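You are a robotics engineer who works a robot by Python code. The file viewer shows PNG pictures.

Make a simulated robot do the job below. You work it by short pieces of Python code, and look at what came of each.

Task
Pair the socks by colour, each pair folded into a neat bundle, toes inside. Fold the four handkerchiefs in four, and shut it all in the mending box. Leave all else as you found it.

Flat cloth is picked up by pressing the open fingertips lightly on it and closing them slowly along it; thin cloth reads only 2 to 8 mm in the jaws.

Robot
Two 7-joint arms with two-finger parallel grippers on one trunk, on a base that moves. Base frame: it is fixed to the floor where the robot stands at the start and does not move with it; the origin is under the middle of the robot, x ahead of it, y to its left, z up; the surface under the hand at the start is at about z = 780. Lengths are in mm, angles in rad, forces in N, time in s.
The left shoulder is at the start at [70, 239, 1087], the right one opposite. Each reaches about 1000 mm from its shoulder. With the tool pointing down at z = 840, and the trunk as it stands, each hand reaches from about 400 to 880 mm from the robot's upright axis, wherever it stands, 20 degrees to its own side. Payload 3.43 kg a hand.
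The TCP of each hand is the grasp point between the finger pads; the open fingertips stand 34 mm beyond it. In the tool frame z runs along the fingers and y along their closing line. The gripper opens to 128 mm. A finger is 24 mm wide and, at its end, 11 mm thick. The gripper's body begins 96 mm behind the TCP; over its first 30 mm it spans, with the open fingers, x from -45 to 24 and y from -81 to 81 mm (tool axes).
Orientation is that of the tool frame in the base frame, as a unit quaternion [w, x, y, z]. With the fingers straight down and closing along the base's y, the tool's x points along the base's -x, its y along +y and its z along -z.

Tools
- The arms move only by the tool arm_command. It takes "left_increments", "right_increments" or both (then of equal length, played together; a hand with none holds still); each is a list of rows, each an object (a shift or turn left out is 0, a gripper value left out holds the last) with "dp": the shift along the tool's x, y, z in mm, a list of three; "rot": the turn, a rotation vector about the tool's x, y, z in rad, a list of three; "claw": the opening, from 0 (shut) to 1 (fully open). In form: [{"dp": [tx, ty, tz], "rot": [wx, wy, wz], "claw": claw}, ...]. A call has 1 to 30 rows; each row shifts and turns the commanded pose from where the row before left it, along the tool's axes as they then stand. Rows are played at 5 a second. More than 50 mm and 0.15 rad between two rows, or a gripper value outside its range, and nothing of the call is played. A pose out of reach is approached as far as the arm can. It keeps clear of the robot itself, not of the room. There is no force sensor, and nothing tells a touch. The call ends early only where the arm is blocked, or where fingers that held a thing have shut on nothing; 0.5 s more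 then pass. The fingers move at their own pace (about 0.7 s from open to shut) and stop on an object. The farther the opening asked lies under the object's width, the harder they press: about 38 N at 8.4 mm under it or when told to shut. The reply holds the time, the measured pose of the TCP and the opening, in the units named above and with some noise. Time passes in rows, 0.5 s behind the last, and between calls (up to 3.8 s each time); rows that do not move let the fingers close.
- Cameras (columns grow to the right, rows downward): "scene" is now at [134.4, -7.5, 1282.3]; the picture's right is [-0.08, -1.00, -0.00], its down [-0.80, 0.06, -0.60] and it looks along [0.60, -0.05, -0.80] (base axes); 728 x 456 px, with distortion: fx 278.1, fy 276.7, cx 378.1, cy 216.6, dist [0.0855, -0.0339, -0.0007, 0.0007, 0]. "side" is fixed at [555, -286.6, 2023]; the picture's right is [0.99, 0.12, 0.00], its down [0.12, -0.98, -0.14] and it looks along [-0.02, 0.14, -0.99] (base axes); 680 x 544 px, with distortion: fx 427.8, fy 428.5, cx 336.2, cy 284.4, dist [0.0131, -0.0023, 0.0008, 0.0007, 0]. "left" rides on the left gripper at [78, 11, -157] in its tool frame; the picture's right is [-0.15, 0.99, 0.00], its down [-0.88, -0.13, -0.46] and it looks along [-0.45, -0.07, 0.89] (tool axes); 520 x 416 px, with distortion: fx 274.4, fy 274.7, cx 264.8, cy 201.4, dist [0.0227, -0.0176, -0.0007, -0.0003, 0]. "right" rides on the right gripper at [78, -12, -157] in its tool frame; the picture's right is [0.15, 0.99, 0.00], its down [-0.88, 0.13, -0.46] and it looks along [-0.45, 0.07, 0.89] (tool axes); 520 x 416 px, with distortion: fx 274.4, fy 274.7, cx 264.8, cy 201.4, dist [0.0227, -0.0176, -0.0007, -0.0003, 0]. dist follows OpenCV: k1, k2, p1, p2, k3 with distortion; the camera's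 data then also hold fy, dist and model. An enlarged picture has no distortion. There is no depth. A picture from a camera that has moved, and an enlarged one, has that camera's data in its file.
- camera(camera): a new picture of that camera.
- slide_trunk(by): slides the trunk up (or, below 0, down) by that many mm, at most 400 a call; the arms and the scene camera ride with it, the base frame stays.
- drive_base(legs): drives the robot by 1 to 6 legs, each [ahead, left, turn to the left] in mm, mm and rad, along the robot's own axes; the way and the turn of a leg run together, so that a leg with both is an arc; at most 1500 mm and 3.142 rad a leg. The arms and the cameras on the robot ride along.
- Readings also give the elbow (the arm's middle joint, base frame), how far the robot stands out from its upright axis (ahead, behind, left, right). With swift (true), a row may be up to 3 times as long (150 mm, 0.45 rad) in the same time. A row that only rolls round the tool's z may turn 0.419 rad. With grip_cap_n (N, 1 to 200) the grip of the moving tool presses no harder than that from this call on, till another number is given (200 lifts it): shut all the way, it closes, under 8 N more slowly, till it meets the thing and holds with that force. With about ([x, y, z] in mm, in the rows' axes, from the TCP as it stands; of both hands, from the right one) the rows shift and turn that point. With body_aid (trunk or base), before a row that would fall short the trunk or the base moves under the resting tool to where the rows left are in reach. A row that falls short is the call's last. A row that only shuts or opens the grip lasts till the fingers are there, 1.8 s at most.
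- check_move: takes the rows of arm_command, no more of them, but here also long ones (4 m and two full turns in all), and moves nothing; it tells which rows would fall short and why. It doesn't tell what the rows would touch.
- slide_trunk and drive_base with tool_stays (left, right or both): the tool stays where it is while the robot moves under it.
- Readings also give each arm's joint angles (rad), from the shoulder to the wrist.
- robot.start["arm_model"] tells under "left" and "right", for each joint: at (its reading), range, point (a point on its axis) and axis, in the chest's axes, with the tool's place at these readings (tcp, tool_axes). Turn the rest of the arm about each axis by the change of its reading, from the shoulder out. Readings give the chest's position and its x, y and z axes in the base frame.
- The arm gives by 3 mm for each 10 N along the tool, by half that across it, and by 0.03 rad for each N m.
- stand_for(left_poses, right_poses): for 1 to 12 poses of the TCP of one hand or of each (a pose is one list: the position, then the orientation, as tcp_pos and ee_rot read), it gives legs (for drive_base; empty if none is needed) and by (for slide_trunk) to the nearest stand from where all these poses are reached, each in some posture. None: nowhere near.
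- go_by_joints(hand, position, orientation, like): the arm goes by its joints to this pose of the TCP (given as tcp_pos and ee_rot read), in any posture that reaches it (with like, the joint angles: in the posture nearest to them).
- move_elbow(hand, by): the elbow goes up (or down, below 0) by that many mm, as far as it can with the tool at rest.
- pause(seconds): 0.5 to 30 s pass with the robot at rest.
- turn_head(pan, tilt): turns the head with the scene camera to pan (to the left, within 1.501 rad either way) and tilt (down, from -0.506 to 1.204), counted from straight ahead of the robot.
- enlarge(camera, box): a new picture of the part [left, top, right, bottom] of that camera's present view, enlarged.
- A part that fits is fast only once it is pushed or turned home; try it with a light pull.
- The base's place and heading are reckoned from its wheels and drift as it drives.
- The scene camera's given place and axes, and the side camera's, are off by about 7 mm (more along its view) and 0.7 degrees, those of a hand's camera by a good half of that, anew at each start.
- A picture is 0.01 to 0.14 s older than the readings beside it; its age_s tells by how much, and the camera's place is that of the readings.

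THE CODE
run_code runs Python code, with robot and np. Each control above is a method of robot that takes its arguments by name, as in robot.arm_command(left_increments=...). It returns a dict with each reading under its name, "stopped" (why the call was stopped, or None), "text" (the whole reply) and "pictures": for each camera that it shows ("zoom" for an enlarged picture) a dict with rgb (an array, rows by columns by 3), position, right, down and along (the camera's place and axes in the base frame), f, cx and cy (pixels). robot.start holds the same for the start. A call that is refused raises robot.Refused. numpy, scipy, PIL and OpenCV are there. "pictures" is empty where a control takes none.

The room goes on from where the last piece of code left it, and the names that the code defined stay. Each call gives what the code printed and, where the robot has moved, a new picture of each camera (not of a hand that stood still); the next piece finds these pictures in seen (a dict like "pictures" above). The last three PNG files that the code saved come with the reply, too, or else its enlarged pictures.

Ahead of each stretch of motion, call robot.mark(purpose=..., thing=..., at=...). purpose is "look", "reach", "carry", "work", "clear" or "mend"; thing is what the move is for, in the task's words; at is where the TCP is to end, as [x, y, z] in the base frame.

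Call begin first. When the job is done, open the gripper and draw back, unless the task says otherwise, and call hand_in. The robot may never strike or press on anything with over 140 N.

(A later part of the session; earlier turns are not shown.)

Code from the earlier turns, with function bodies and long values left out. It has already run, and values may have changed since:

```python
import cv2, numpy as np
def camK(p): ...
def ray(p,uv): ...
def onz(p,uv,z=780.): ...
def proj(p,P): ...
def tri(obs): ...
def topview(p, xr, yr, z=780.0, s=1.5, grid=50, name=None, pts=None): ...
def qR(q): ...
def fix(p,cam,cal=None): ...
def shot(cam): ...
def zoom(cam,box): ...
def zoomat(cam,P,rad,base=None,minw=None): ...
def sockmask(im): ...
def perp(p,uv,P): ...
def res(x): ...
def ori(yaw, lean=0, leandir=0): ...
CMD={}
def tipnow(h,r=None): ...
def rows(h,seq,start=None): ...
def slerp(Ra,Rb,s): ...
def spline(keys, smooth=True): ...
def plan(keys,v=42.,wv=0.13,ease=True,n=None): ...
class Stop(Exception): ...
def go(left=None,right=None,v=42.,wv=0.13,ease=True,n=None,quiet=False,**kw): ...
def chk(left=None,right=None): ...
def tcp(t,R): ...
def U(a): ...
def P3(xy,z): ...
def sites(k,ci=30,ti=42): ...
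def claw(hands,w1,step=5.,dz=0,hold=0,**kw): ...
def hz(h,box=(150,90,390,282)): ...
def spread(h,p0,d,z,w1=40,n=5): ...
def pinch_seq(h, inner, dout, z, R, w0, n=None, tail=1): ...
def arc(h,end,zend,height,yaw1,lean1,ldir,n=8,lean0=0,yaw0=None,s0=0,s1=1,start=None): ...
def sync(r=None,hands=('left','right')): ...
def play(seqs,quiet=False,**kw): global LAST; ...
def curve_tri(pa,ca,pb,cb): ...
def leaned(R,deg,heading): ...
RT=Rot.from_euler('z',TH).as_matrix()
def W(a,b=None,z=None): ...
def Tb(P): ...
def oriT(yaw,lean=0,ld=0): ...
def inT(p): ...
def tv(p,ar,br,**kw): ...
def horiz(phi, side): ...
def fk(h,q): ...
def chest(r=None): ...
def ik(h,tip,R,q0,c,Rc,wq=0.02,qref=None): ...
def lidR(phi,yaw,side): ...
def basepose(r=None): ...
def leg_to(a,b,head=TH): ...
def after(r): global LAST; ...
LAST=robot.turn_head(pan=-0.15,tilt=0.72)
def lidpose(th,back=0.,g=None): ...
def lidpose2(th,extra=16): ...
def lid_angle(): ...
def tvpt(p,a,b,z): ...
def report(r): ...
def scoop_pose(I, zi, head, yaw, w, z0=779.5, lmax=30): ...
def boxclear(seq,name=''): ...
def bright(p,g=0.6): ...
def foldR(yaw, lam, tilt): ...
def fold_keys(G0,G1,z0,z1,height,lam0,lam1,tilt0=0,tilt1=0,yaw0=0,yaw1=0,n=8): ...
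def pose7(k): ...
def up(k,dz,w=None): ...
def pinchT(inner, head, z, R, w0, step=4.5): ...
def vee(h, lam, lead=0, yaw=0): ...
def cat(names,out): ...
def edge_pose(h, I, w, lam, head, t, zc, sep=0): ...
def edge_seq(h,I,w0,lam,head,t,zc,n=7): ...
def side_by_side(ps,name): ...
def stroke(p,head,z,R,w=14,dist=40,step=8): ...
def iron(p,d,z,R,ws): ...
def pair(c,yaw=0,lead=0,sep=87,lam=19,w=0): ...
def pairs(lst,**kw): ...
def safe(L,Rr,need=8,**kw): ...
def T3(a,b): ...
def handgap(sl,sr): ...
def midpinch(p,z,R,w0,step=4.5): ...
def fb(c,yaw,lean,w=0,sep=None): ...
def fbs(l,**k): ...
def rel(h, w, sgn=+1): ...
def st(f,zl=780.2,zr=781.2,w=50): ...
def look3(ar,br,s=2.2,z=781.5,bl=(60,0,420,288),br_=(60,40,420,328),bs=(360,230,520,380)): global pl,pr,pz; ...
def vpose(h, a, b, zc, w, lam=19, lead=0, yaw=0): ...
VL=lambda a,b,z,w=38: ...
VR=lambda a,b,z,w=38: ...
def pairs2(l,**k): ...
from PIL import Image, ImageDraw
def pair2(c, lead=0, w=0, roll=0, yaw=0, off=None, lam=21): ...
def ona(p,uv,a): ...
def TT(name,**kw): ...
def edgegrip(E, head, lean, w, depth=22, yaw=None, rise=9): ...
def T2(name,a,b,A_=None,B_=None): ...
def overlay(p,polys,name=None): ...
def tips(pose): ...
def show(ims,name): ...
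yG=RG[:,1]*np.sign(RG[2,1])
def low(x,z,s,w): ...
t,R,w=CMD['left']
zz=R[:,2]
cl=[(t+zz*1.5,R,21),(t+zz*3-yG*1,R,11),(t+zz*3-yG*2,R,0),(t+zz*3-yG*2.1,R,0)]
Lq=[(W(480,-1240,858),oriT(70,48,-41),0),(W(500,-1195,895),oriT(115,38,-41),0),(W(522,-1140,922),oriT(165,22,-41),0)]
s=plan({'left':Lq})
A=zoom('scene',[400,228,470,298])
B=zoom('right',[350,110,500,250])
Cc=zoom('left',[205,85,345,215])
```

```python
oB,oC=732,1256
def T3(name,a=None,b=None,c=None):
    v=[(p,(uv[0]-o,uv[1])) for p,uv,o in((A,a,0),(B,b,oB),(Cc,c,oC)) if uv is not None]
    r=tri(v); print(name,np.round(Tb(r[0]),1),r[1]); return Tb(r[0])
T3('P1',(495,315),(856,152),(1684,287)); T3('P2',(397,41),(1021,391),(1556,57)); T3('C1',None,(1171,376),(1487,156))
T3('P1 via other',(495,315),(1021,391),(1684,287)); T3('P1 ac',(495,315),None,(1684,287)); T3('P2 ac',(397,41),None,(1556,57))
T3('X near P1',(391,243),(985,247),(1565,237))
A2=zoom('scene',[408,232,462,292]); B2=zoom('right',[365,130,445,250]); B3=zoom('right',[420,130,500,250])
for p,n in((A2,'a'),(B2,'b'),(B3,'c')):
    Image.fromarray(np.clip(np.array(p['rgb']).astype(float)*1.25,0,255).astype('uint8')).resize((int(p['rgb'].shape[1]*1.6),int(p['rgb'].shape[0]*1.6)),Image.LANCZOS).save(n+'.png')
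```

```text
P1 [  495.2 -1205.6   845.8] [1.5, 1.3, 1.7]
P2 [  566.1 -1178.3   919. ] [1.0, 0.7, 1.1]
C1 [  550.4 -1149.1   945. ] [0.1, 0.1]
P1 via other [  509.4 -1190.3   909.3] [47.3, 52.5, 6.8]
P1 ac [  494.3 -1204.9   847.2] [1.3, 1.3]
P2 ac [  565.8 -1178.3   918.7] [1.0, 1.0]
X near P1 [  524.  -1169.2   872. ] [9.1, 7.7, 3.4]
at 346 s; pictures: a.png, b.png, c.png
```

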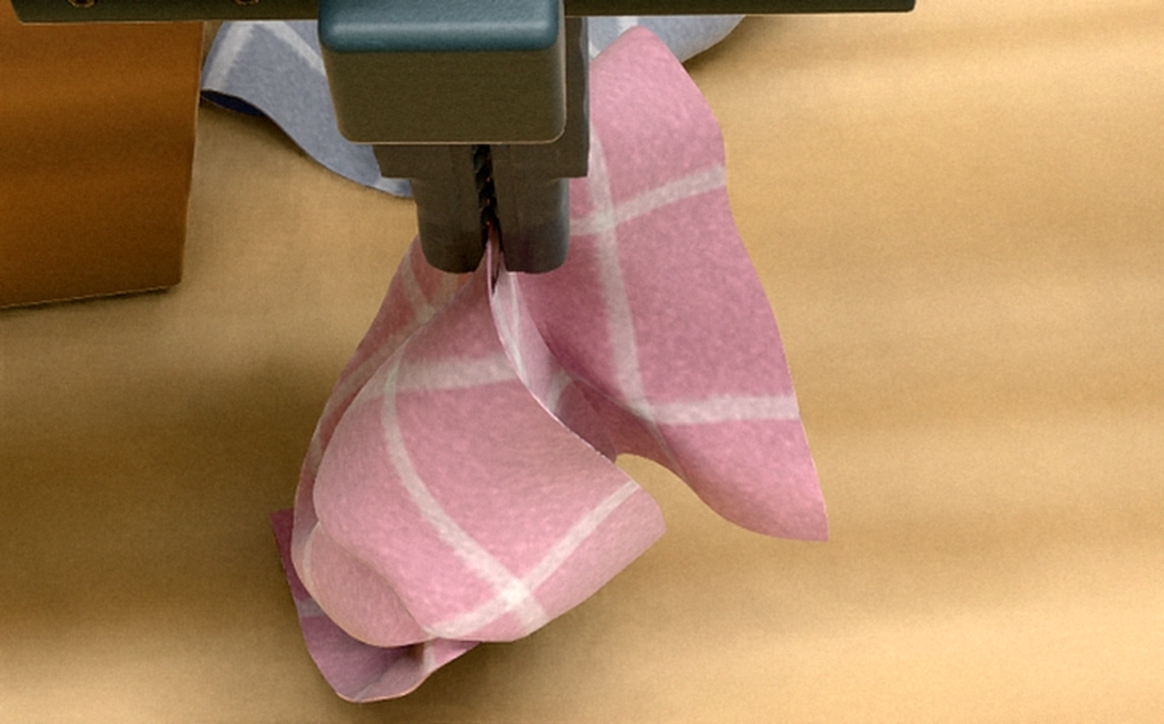

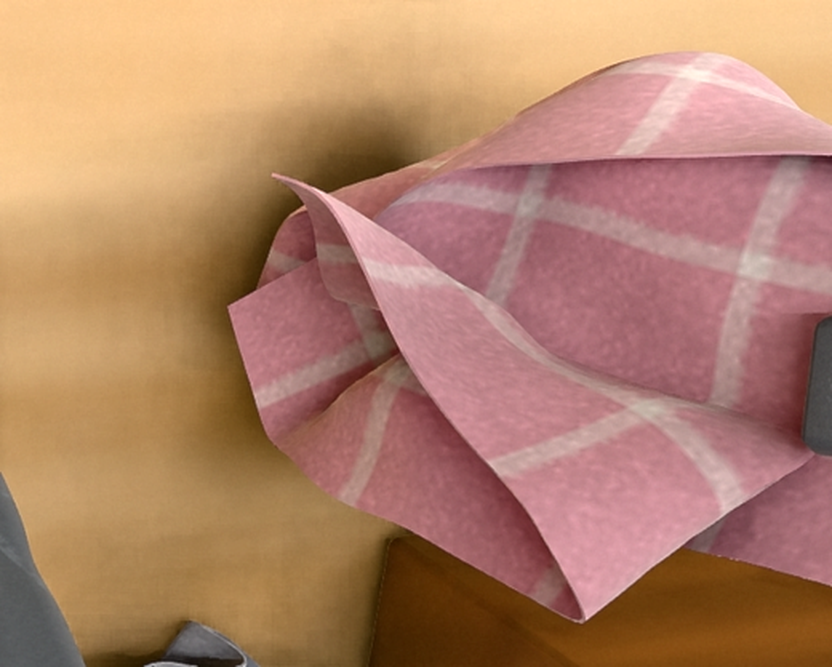

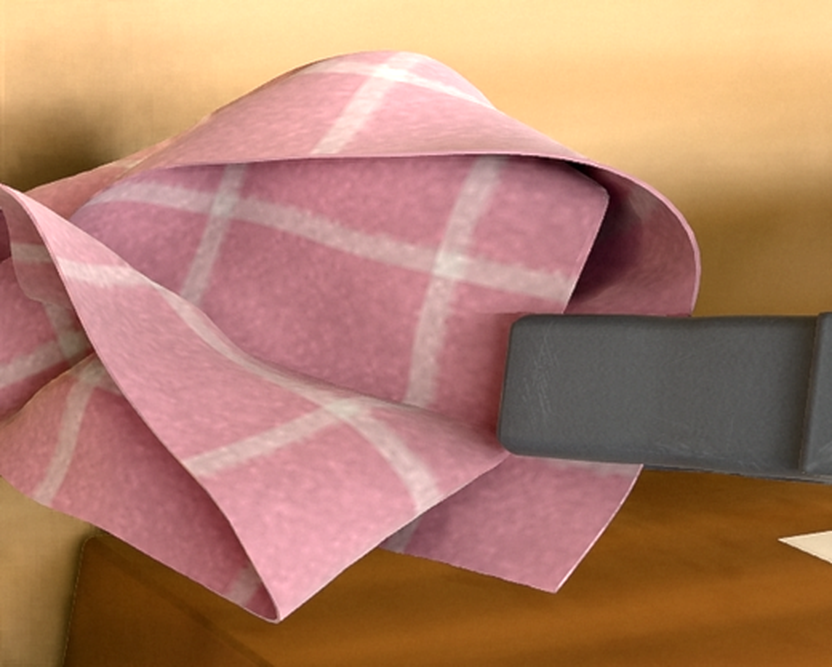

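```python
P1=T3('P1',(495,315),(856,152),(1684,287))
S1=T3('edge stripe 30',(478,243),(903,197),(1673,254)); S2=T3('edge stripe 80',(440,120),(967,310),(1636,153))
X1=T3('cross 30/30',(391,243),None,(1565,237)); X2=T3('cross 80/30',(376,143),(1062,277),None)
for q,n in((X1,'X1'),(S1,'S1')): print(n,np.round(np.ravel(proj(B,W(q)))[:2]+[oB,0]))
e=(S1-P1)/np.linalg.norm(S1-P1); d=X1-S1; print(np.linalg.norm(S1-P1),np.linalg.norm(d),np.linalg.norm(S2-S1)); d=d-e*(d@e); d/=np.linalg.norm(d); print(e,d,np.cross(e,d))
```

```text
P1 [  495.2 -1205.6   845.8] [1.5, 1.3, 1.7]
edge stripe 30 [  508.5 -1199.4   869.9] [1.4, 0.7, 0.9]
edge stripe 80 [  540.4 -1190.8   902.1] [1.2, 1.3, 1.6]
cross 30/30 [  525.4 -1174.7   854.8] [1.0, 1.0]
cross 80/30 [  529.2 -1161.3   908.1] [0.3, 0.3]
X1 [930. 221.]
S1 [905. 198.]
28.205257573838935 33.471044742217515 46.09282187380639
[0.5 0.2 0.9] [ 0.5  0.7 -0.5] [-0.7  0.6  0.2]
at 346 s; pictures: none, as the robot has not moved
```

```python
def frameT(zdir,xdir):
    z=np.array(zdir,float); z/=np.linalg.norm(z); x=np.array(xdir,float); x=x-z*(x@z); x/=np.linalg.norm(x)
    return RT@np.column_stack([x,np.cross(z,x),z])
tp=P1+19*e+19*d
for sg in(-1,1):
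    Rr=frameT(d,sg*e); GP=(W(tp),Rr,30); pre=(W(tp-55*d),Rr,32)
    mid=(W(455,-1315,915),slerp(CMD['right'][1],Rr,0.6),34)
    s=plan({'right':[mid,pre,GP]}); print(sg,len(s['right'])); boxclear(s['right']); handgap([CMD['left']]*len(s['right']),s['right']); chk(right=s['right'])
show([overlay(p,tips(GP)) for p in(A,B,Cc)],'v.png'); print(np.round(tp))
```

```text
-1 14
 clearance to box 128, body over table 62
hand gap 55
right hand would fall short: row 9, 10, 11, 12 (row 9: joint 7 at its end (1 is at the shoulder); short by 16.0 mm and 0.122 rad; another posture of the arm reaches the last pose; with body_aid the robot looks for a place from which the rows are in reach)
1 21
 clearance to box 128, body over table 89
hand gap 55
every row is in reach
[  514. -1187.   853.]
at 346 s; pictures: scene, side, v.png
```

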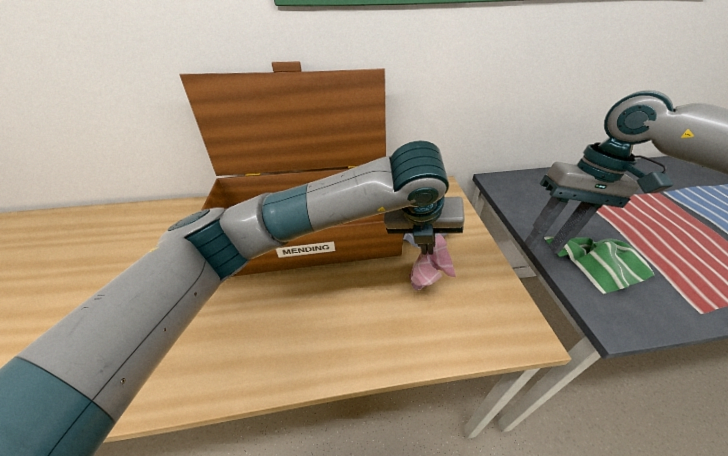

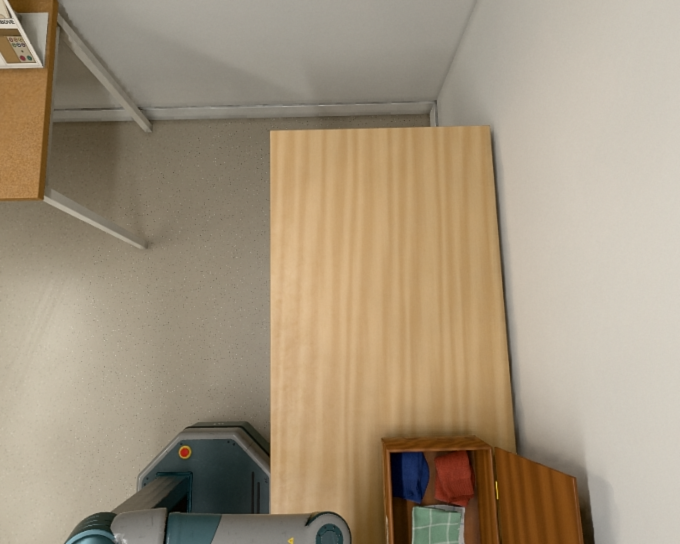

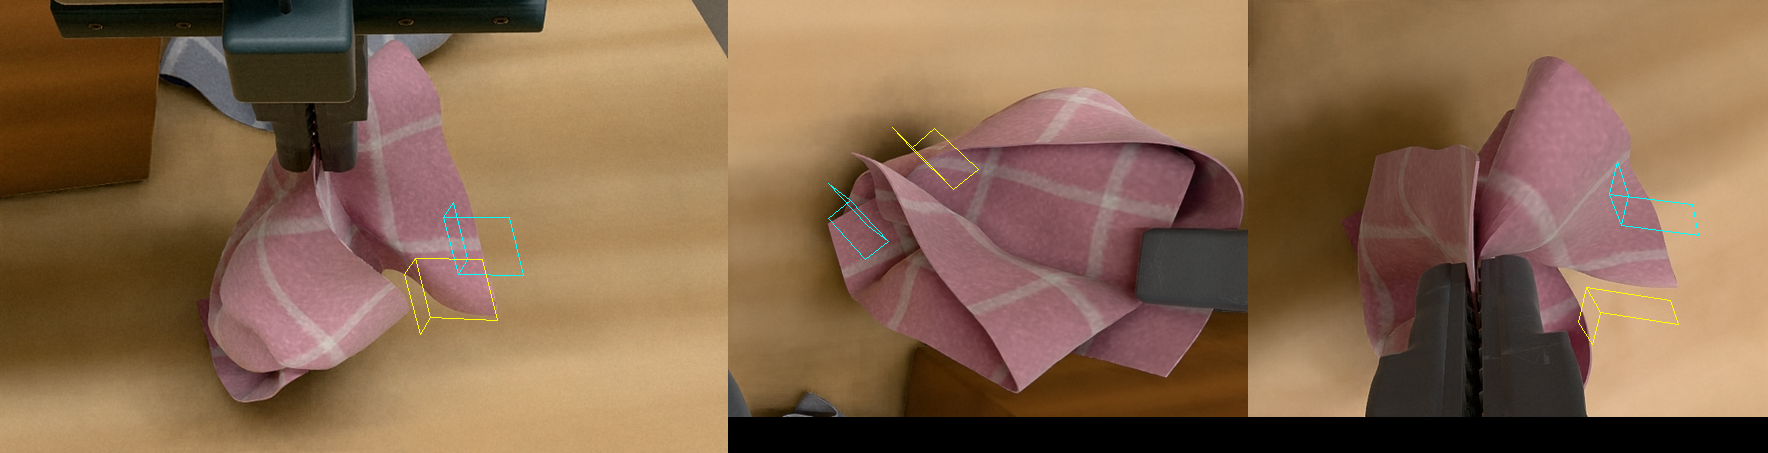

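```python
robot.mark(purpose="reach",thing="pink handkerchief",at=[float(x) for x in tcp(GP[0],GP[1])])
pre=(W(tp-45*d),Rr,30)
go(right=[mid,pre])
A=zoom('scene',[400,228,470,298]); B=zoom('right',[190,60,350,220]); Cc=zoom('left',[205,85,345,215]); show([overlay(p,tips(GP)) for p in(A,B,Cc)],'v.png')
```

```text
t=351.0 | l T[  521.5 -1138.2   923.5] err [-0.5  1.8  1.5] 0.3deg w=1.8 | r T[  490.9 -1218.9   874.4] err [-0.4  1.6  0.2] 0.1deg w=31.4
at 351 s; pictures: scene, right, side, v.png
```

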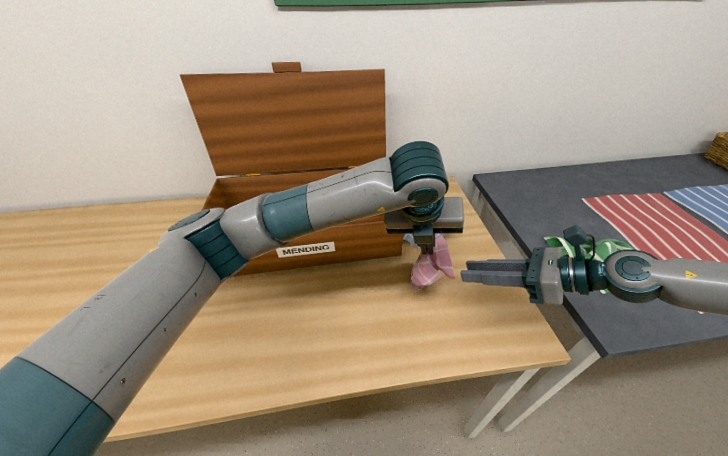

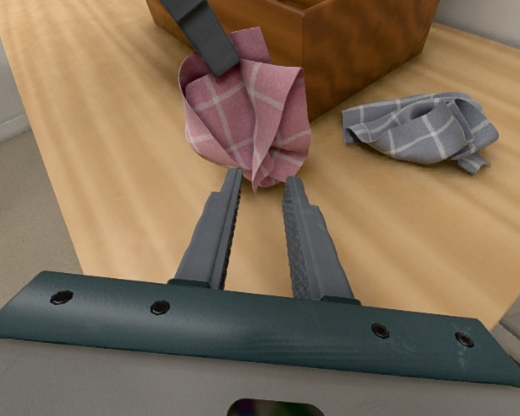

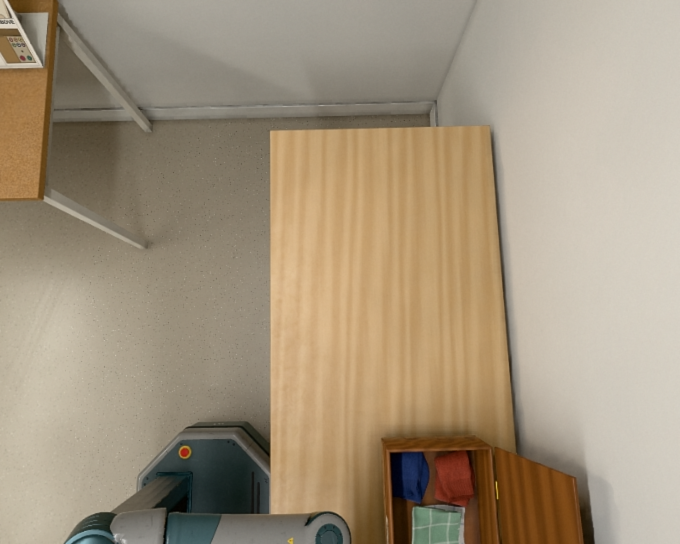

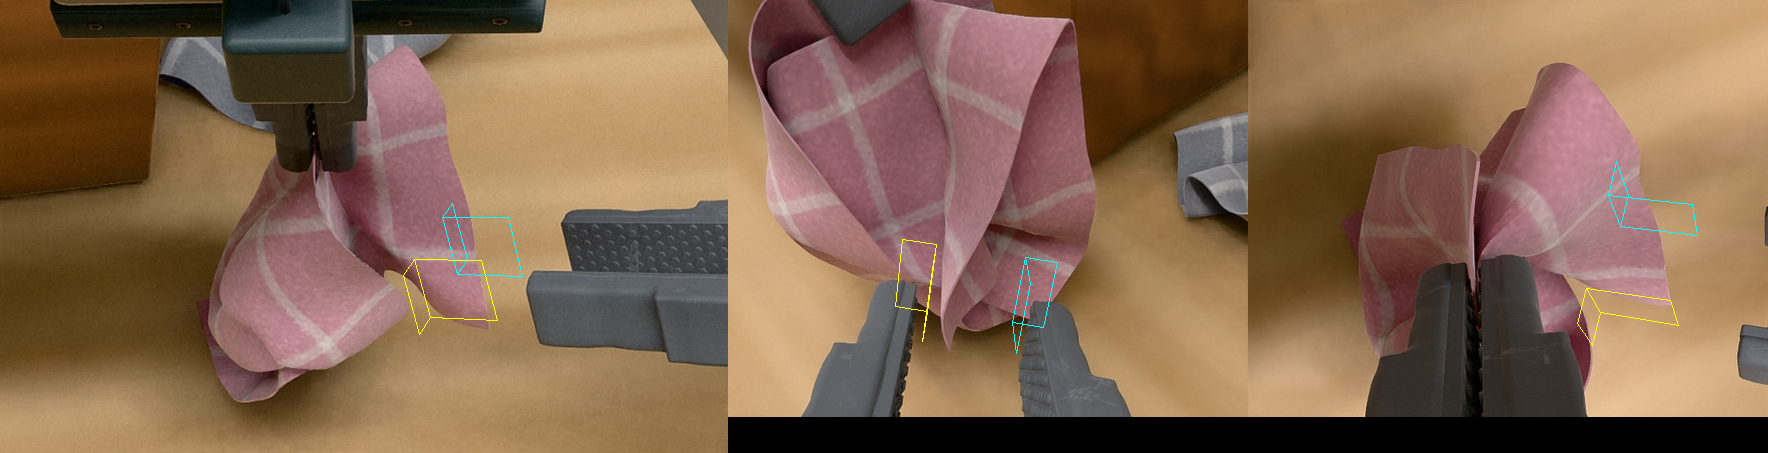

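```python
oB,oC=728,1248
P1=T3('P1',(489,330),(949,350),(1670,313)); S1=T3('S1',(476,256),(962,277),(1664,271)); S2=T3('S2',(444,131),(1020,125),(1638,169)); X1=T3('X1',(392,249),None,(1561,249))
e=(S1-P1)/np.linalg.norm(S1-P1); d2=X1-S1; d2=d2-e*(d2@e); d2/=np.linalg.norm(d2); print(e,d2,np.cross(e,d2))
Rr=frameT(0.5*(d+d2),e); tp=P1+19*e+20*d2; GP=(W(tp+[0.4,-1.5,0]),Rr,28)
show([overlay(p,tips((W(tp),Rr,28))) for p in(A,B,Cc)],'v.png'); chk(right=[GP])
```

```text
P1 [  489.3 -1200.3   848.2] [1.7, 2.8, 1.9]
S1 [  503.7 -1196.4   871.3] [1.0, 0.3, 1.0]
S2 [  534.3 -1189.5   906. ] [1.8, 1.3, 1.3]
X1 [  521.7 -1174.    856.2] [1.2, 1.2]
[0.5 0.1 0.8] [ 0.6  0.7 -0.5] [-0.6  0.7  0.3]
every row is in reach
at 351 s; pictures: scene, side, v.png
```

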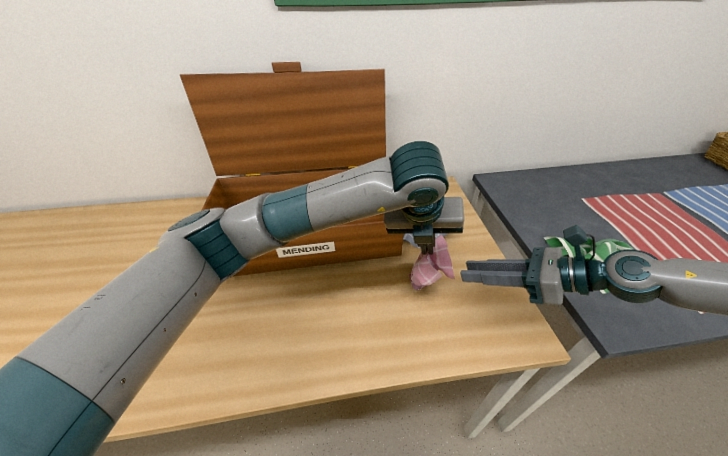

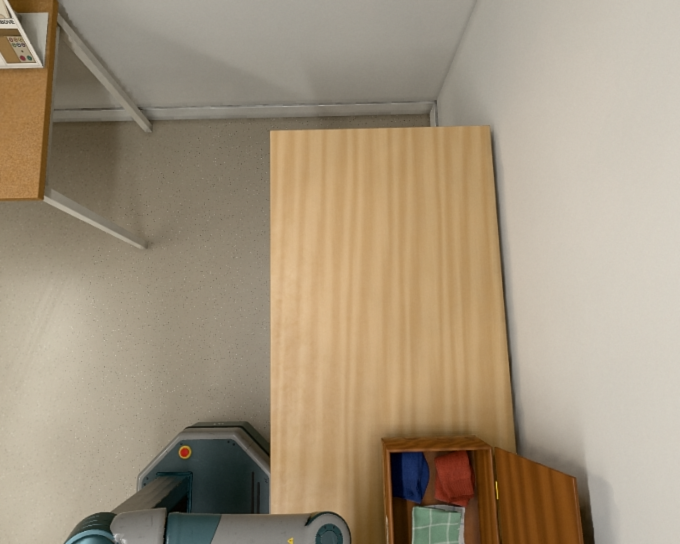

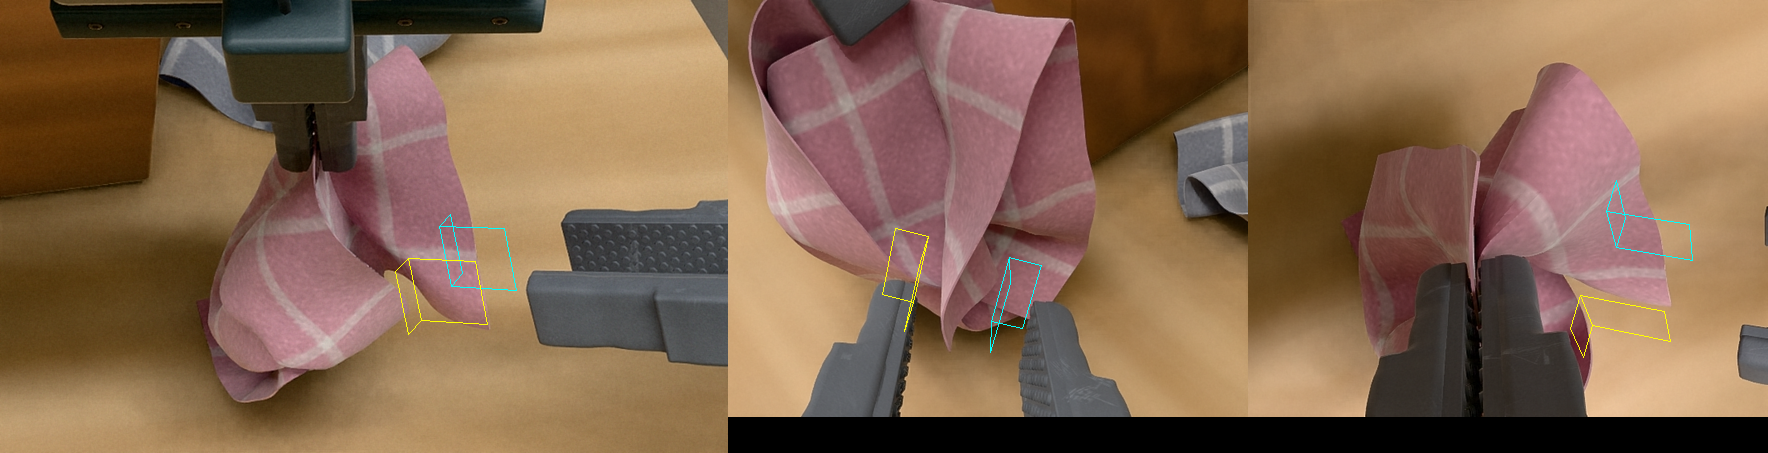

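```python
s=plan({'right':[(GP[0]-Rr[:,2]*26,Rr,28),GP]},v=14)['right']
s+=[(GP[0]+Rr[:,2]*0.3,Rr,14),(GP[0]+Rr[:,2]*0.5,Rr,0),(GP[0]+Rr[:,2]*0.6,Rr,0)]
play({'right':s})
A=zoom('scene',[400,228,470,298]); B=zoom('right',[170,40,370,240]); Cc=zoom('left',[205,85,345,215]); show([Image.fromarray(p['rgb']) for p in(A,B,Cc)],'v.png')
```

```text
t=353.4 | l T[  521.6 -1138.3   923.5] err [-0.4  1.7  1.5] 0.3deg w=1.8 | r T[  510.2 -1183.4   855.1] err [-0.9  1.5  0.5] 0.2deg w=1.8
at 353 s; pictures: scene, right, side, v.png
```

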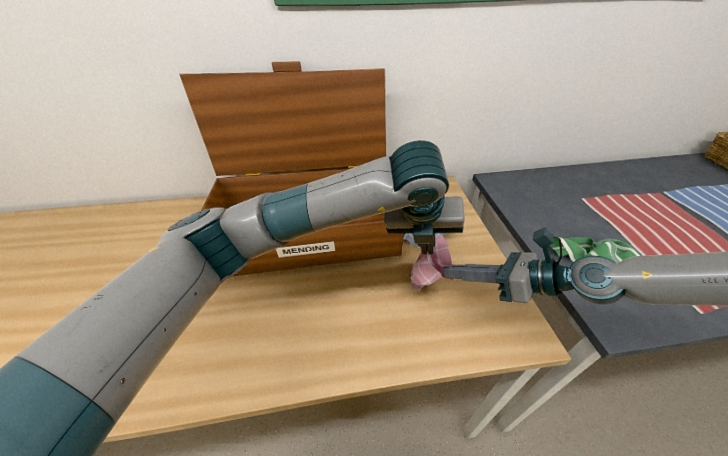

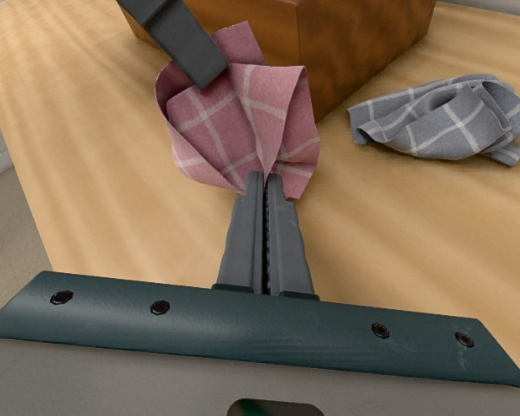

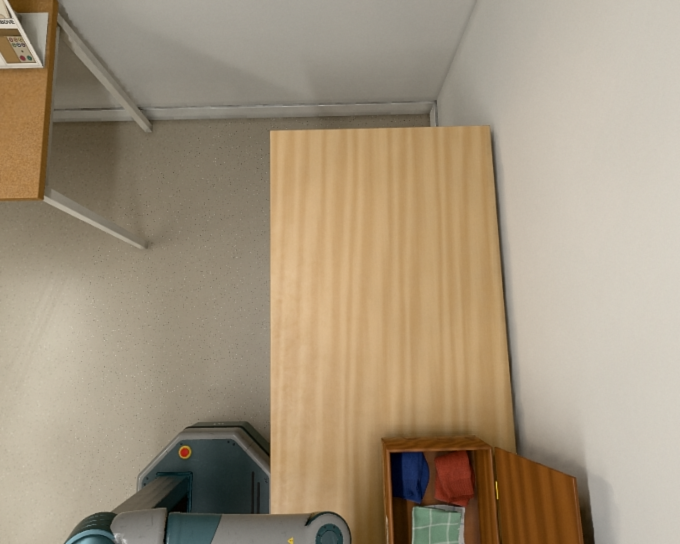

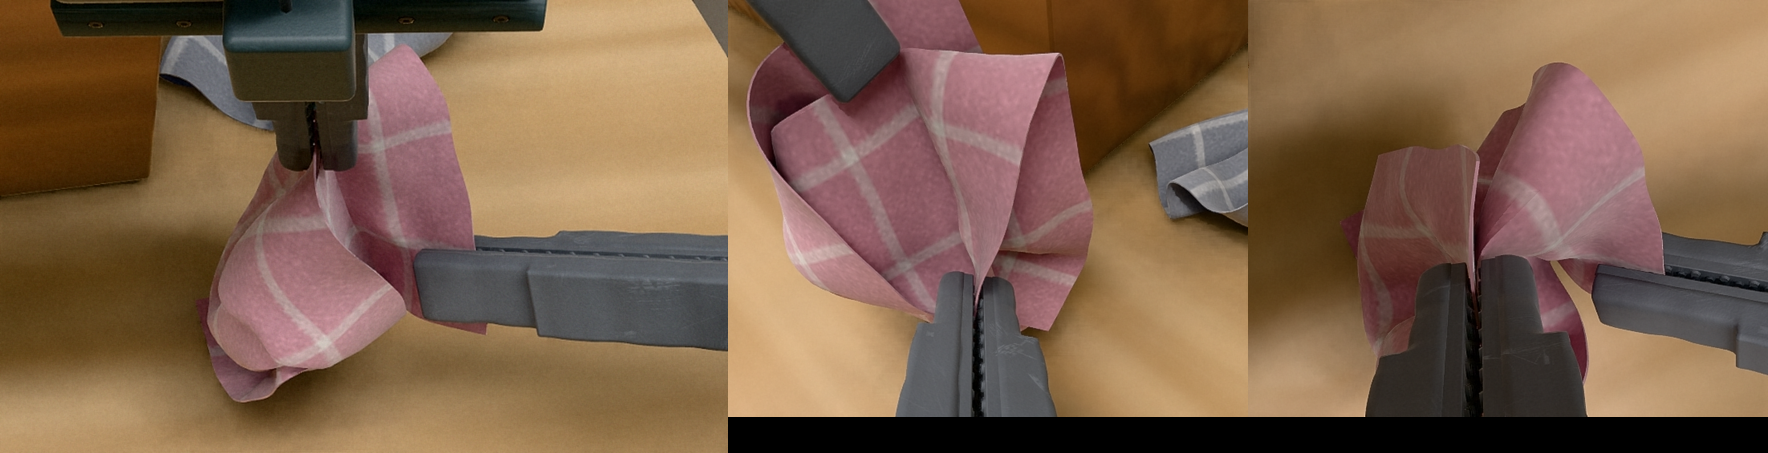

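```python
t,R,_=CMD['left']
Lq=[(t-R[:,2]*6,R,26),(t-R[:,2]*40+W(0,6,0)-W(0,0,0),R,34),(W(490,-1040,985),oriT(135,32,-60),36),(W(465,-960,960),oriT(100,48,-85),36)]
tr=CMD['right'][0]
Rq=[(tr,Rr,0),(tr+[0,0,4],Rr,0),(W(490,-1175,960),Rr,0),(W(470,-1130,1090),frameT((0.3,0.75,-0.6),(0.3,0.5,0.8)),0)]
s1=plan({'left':Lq[:1]},n=2)['left']; cm=dict(CMD); CMD['left']=Lq[0]
s=plan({'left':Lq[1:],'right':Rq[1:]},v=36); CMD.update(cm)
s={'left':s1+s['left'],'right':[CMD['right']]*2+s['right']}
boxclear(s['left']); boxclear(s['right']); handgap(s['left'],s['right']); chk(left=s['left'],right=s['right']); print(len(s['left']))
```

```text
clearance to box 86, body over table 231
 clearance to box 130, body over table 89
hand gap 59
right hand would fall short: row 10, 12 (row 10: joint 7 at its end (1 is at the shoulder); short by 14.0 mm and 0.052 rad; another posture of the arm reaches the last pose; with body_aid the robot looks for a place from which the rows are in reach)
14
at 353 s; pictures: scene, side
```

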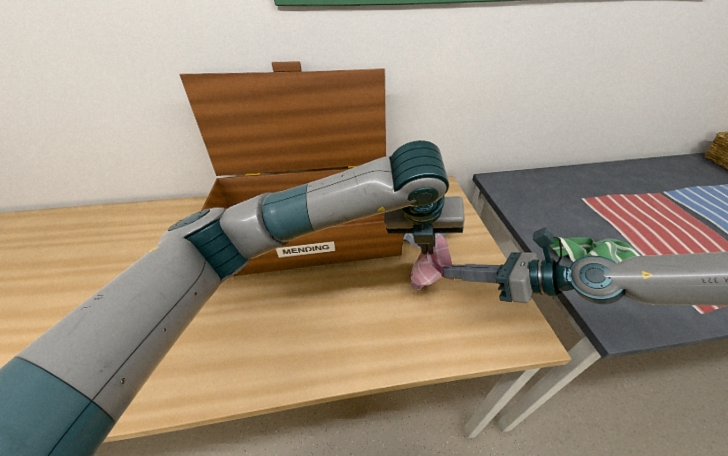

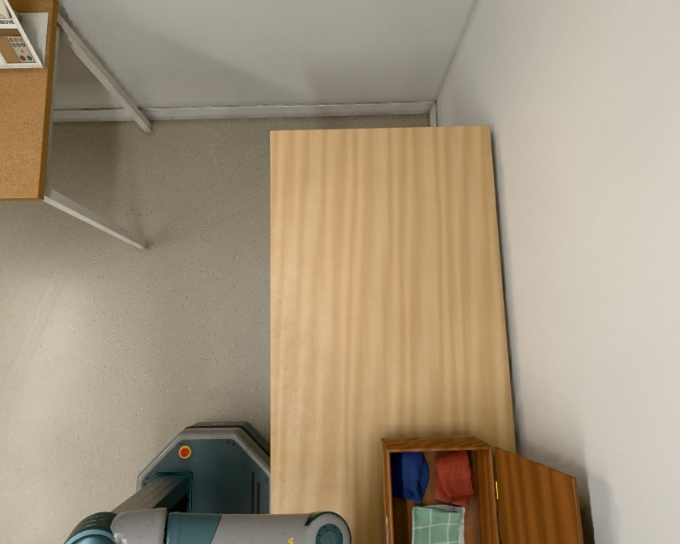

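```python
am=robot.start['arm_model']['right']; print(type(am), am.keys() if isinstance(am,dict) else len(am))
try:
    for j in am['joints']: print(j['range'],j['axis'],j['point'])
except Exception as ex: print(am)
print([k for k in LAST.keys()]); print(LAST.get('right_joints'),LAST.get('left_joints'))
for tip,R in (((480,-1130,1060),oriT(-135,25,55)),((480,-1130,1080),oriT(-150,20,80)),((480,-1130,1100),oriT(-150,30,40)),((480,-1130,1100),oriT(-170,30,60))):
    s=plan({'right':[(W(495,-1175,940),slerp(Rr,R,0.45),0),(W(*tip),R,0)]},v=36); chk(right=s['right'])
```

```text
<class 'dict'> dict_keys(['at', 'range', 'point', 'axis', 'slides', 'tcp', 'tool_axes'])
{'at': [1.87396, 0.97861, -1.65178, 1.77325, -1.37288, 1.7003, -2.34084], 'range': [[-1.15192, 2.96706], [-0.40143, 2.56563], [-2.56563, 2.56563], [0.03491, 2.51327], [-2.86234, 2.86234], [-2.00713, 2.00713], [-3.00197, 3.00197]], 'point': [[65.4, -162.4, 0.8], [65.4, -238.6, 0.8], [133.8, -345.2, 22.6], [319.9, -575.8, 79.1], [416.4, -522.0, 100.2], [574.2, -359.1, 131.1], [574.6, -359.1, 76.1]], 'axis': [[0.0, -1.0, 0.0008], [0.3025, -0.0007, -0.9531], [0.5321, -0.8296, 0.1695], [-0.2375, 0.046, 0.9703], [0.6892, 0.7119, 0.1349], [-0.7179, 0.6961, -0.0059], [0.0083, 0.0, -1.0]], 'slides': [False, False, False, False, False, False, False], 'tcp': [576.1, -359.0, -104.9], 'tool_axes': [[-1.0, -0.0001, -0.0083], [-0.0001, 1.0, 0.0], [0.0083, 0.0, -1.0]]}
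['stopped', 'text', 'clock', 'left_tcp_pos', 'left_ee_rot', 'left_grip_width', 'left_joint angles', 'left_elbow', 'right_tcp_pos', 'right_ee_rot', 'right_grip_width', 'right_joint angles', 'right_elbow', "right joints allow a turn about the tool's z of", 'trunk travel left (down, up)', 'robot x, y, heading', 'stands out', 'chest position', 'chest axes', 'head pan, tilt', 'pictures']
None None
every row is in reach
every row is in reach
every row is in reach
every row is in reach
at 353 s; pictures: scene, side
```

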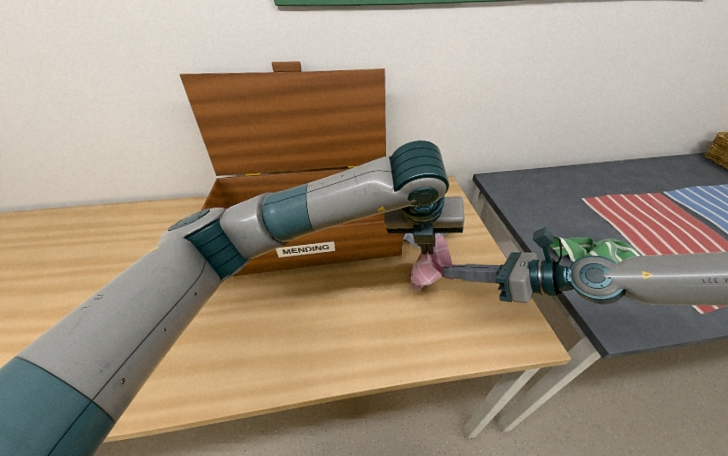

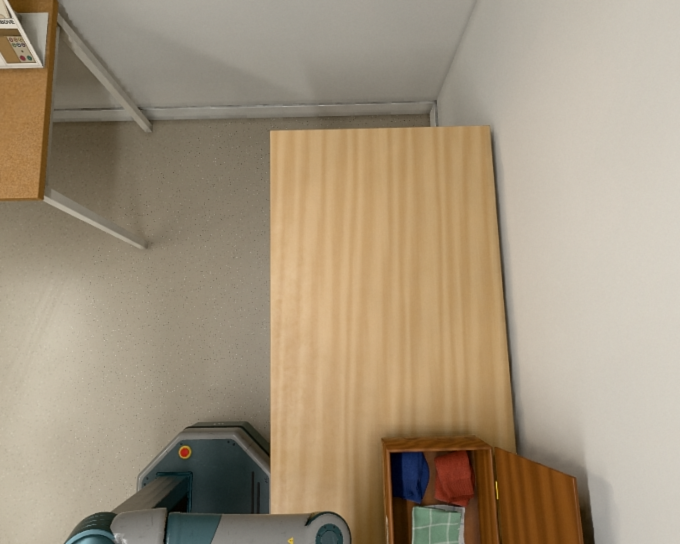

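```python
Rh=oriT(-150,20,80)
Rq=[(tr+[0,0,4],Rr,0),(W(495,-1180,940),slerp(Rr,Rh,0.35),0),(W(480,-1140,1090),Rh,0)]
cm=dict(CMD); CMD['left']=Lq[0]
s=plan({'left':Lq[1:],'right':Rq},v=36); CMD.update(cm)
s={'left':s1+s['left'],'right':[CMD['right']]*2+s['right']}
boxclear(s['left']); boxclear(s['right']); handgap(s['left'],s['right'])
import io,contextlib
def okchk(**k):
    b=io.StringIO()
    with contextlib.redirect_stdout(b): chk(**k)
    print(b.getvalue().strip()); return 'every row is in reach' in b.getvalue()
if okchk(left=s['left'],right=s['right']):
    robot.mark(purpose="work",thing="pink handkerchief",at=[float(x) for x in tcp(Rq[-1][0],Rh)])
    play(s)
```

```text
clearance to box 86, body over table 231
 clearance to box 130, body over table 89
hand gap 59
every row is in reach
t=359.8 | l T[ 463.6 -958.6  961.2] err [-1.4  1.4  1.2] 0.4deg w=37.0 | r T[  478.7 -1137.5  1090.7] err [-1.3  2.5  0.7] 0.2deg w=1.8
at 360 s; pictures: scene, right, left, side
```

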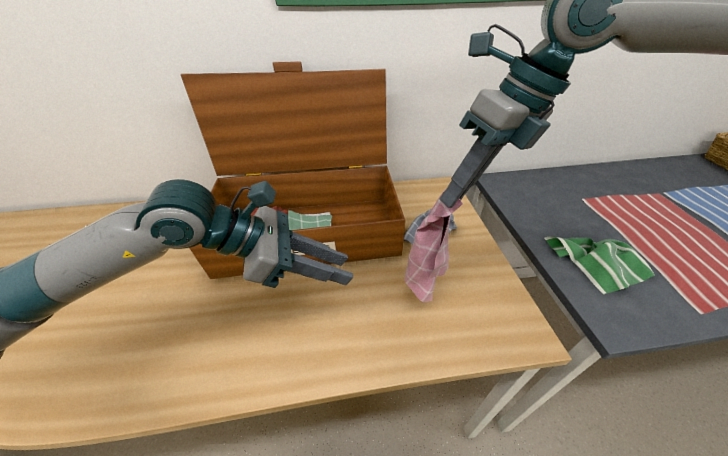

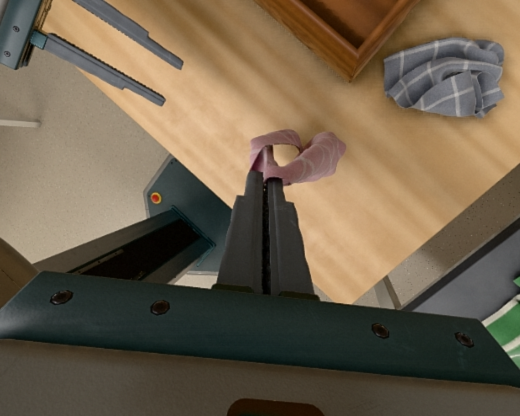

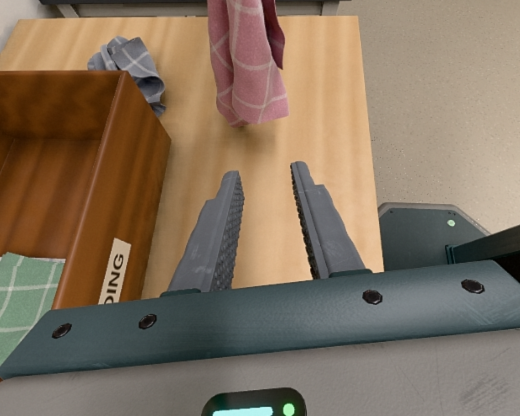

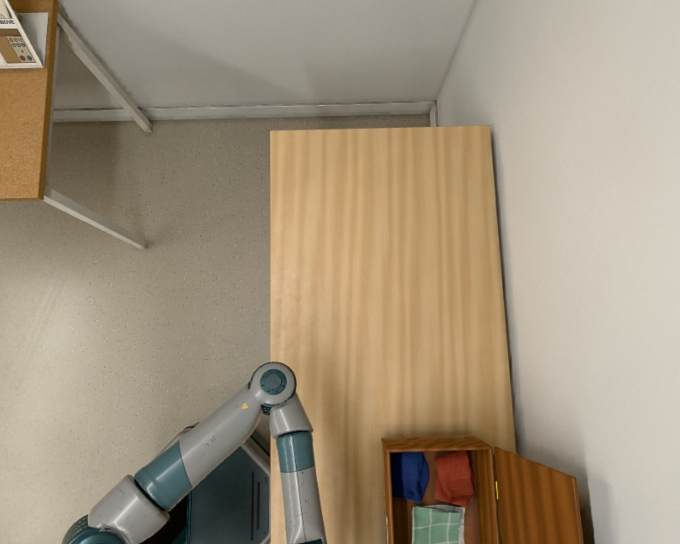

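```python
def big(p,k=1.0,g=1.15):
    return Image.fromarray(np.clip(np.array(p['rgb']).astype(float)*g,0,255).astype('uint8')).resize((int(p['rgb'].shape[1]*k),int(p['rgb'].shape[0]*k)),Image.LANCZOS)
A=zoom('scene',[395,195,475,310]); B=zoom('right',[235,110,360,200]); Cc=zoom('left',[175,0,325,135])
show([big(p) for p in(A,B,Cc)],'v.png')
A2=zoom('scene',[395,250,465,308]); A3=zoom('scene',[400,195,475,255]); show([big(A2),big(A3)],'w.png')
```

```text
at 362 s; pictures: v.png, w.png
```

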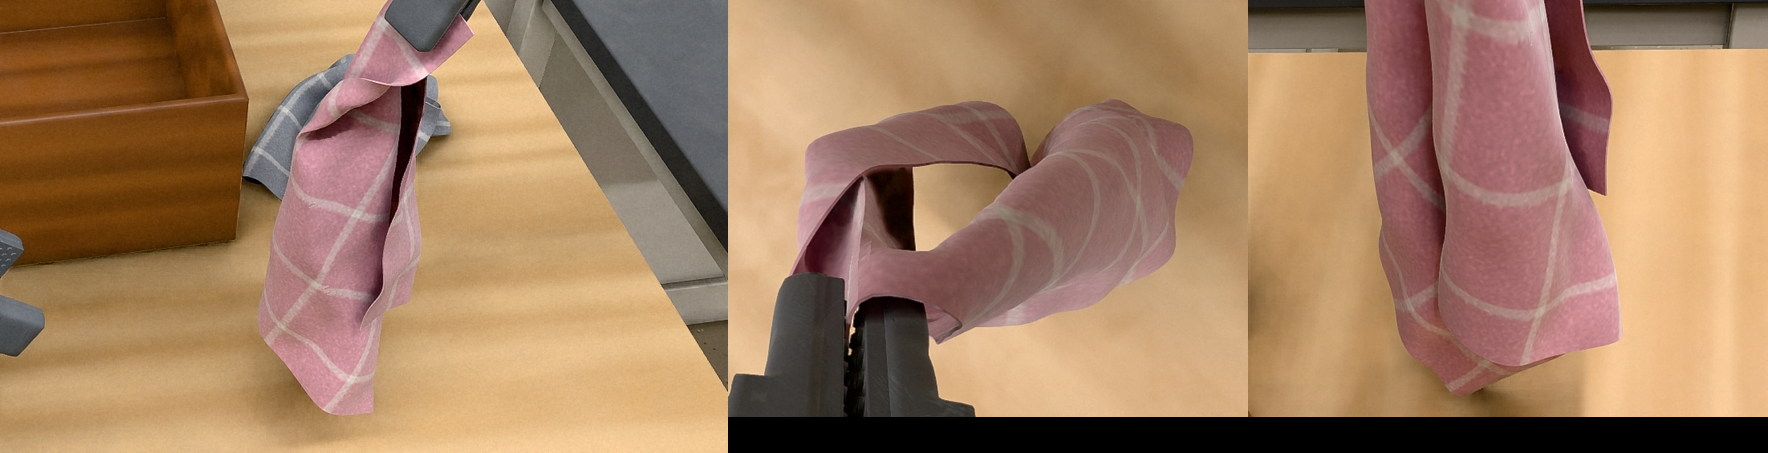

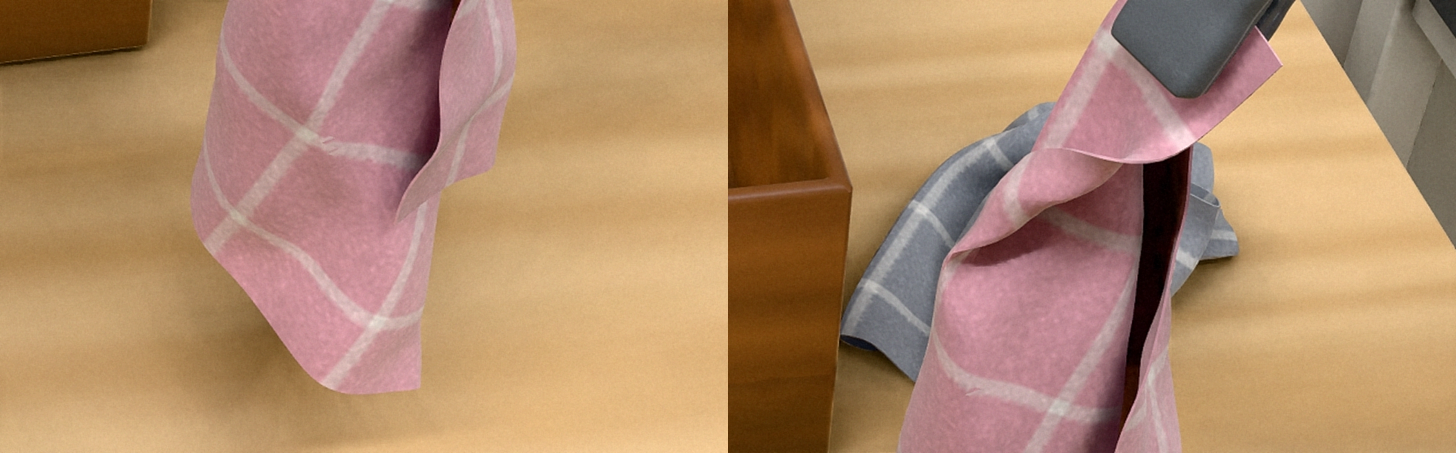

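```python
oB,oC=728,1248
K1=T3('K1',(361,327),None,(1606,194)); K2=T3('K2',(373,412),None,(1619,341))
K2x=T3('K2 cross',(345,377),None,(1548,310)); K2s=T3('K2 stripe right edge',(374,372),None,(1617,279)); K2b=T3('K2 stripe bottom edge',(326,410),None,(1527,365))
K1s=T3('K1 stripe',(381,292),None,(1610,123))
B=zoom('right',[240,120,352,195]); im=big(B,2.0,1.45); dd=ImageDraw.Draw(im)
for n,q in(('K1',K1),('K2',K2),('K2x',K2x),('K1s',K1s)):
    u,v=np.ravel(proj(B,W(q)))[:2]*2; dd.ellipse([u-4,v-4,u+4,v+4],outline=(0,255,255)); dd.text((u+6,v),n,fill=(255,255,0))
im.save('v.png'); A3=zoom('scene',[412,197,466,245]); big(A3,1.7,1.2).save('w.png'); print(np.round(Tb(B['position'])))
```

```text
K1 [  455.9 -1130.3   909.3] [0.7, 0.7]
K2 [  452.3 -1144.8   820.6] [7.6, 7.6]
K2 cross [  478.9 -1140.1   833. ] [3.0, 3.0]
K2 stripe right edge [  453.5 -1140.9   862. ] [5.8, 5.8]
K2 stripe bottom edge [  488.6 -1138.6   790.3] [7.4, 7.4]
K1 stripe [  456.  -1136.6   934.6] [2.4, 2.4]
[  533. -1152.  1289.]
at 362 s; pictures: v.png, w.png
```

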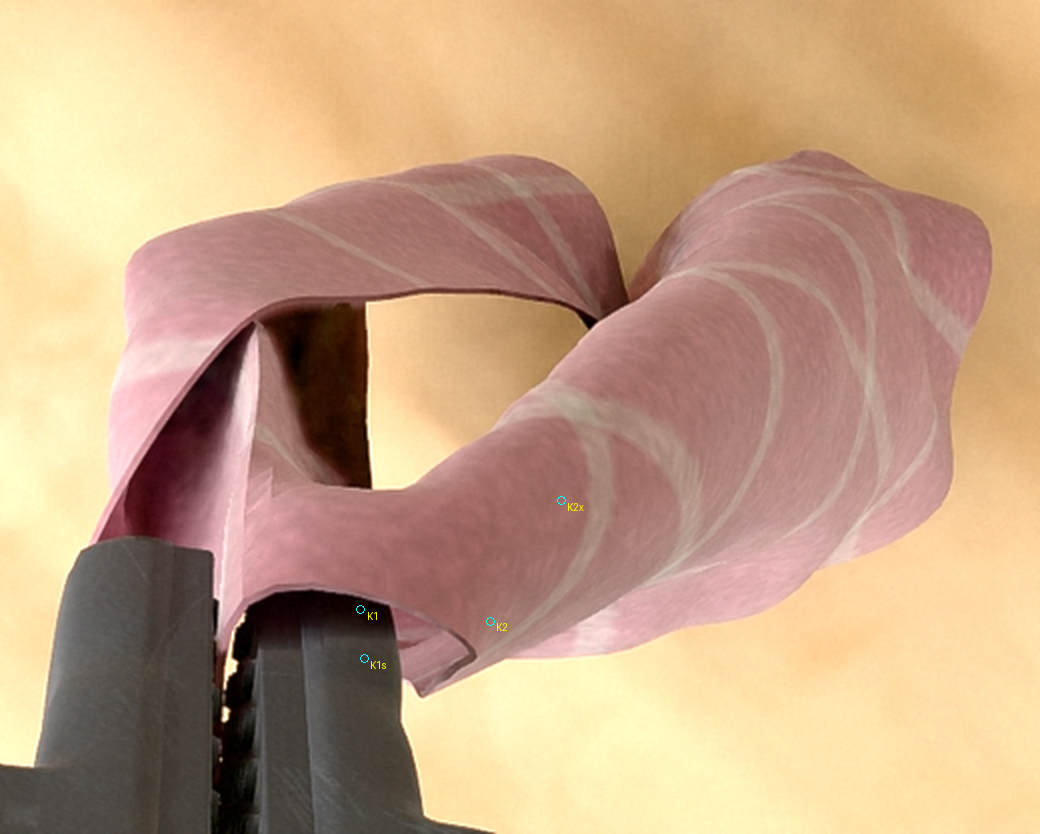

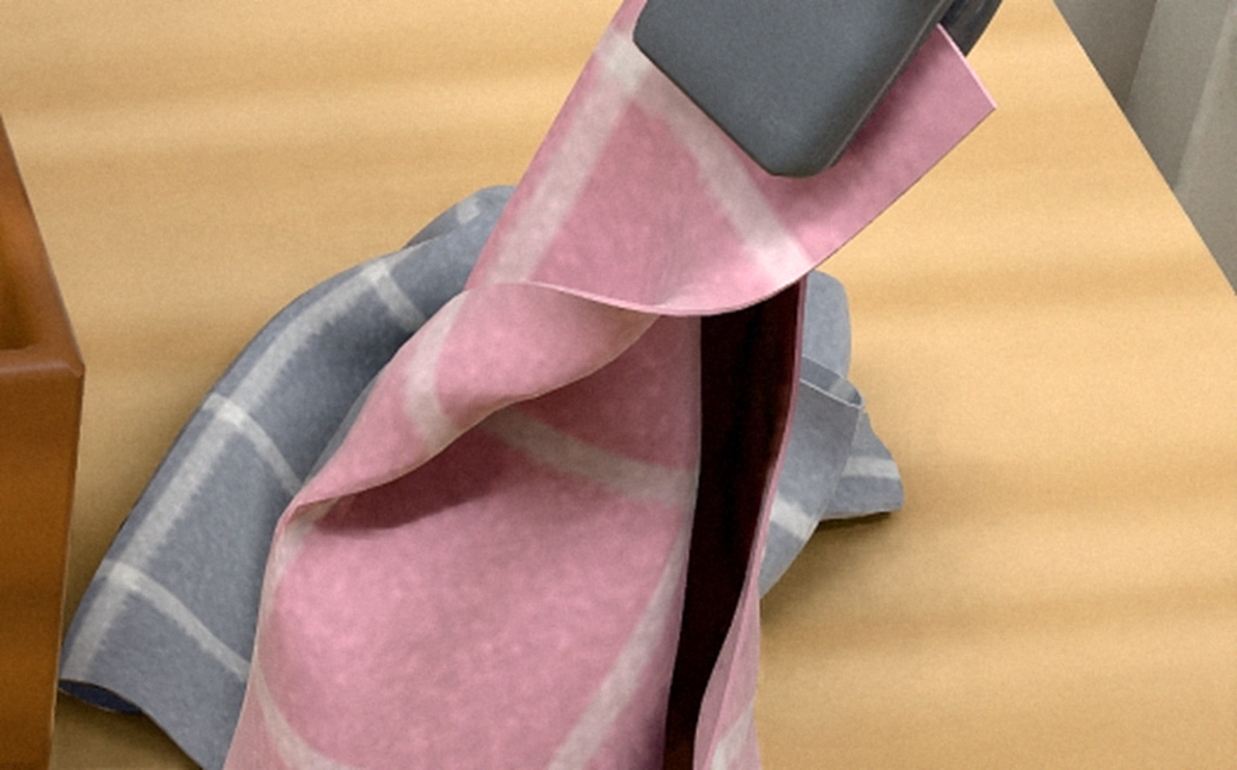

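```python
A=zoom('scene',[412,238,462,288]); Cc=zoom('left',[235,5,310,80]); show([big(A,1.3),big(Cc,1.4,1.4)],'v.png')
```

```text
at 362 s; pictures: v.png
```

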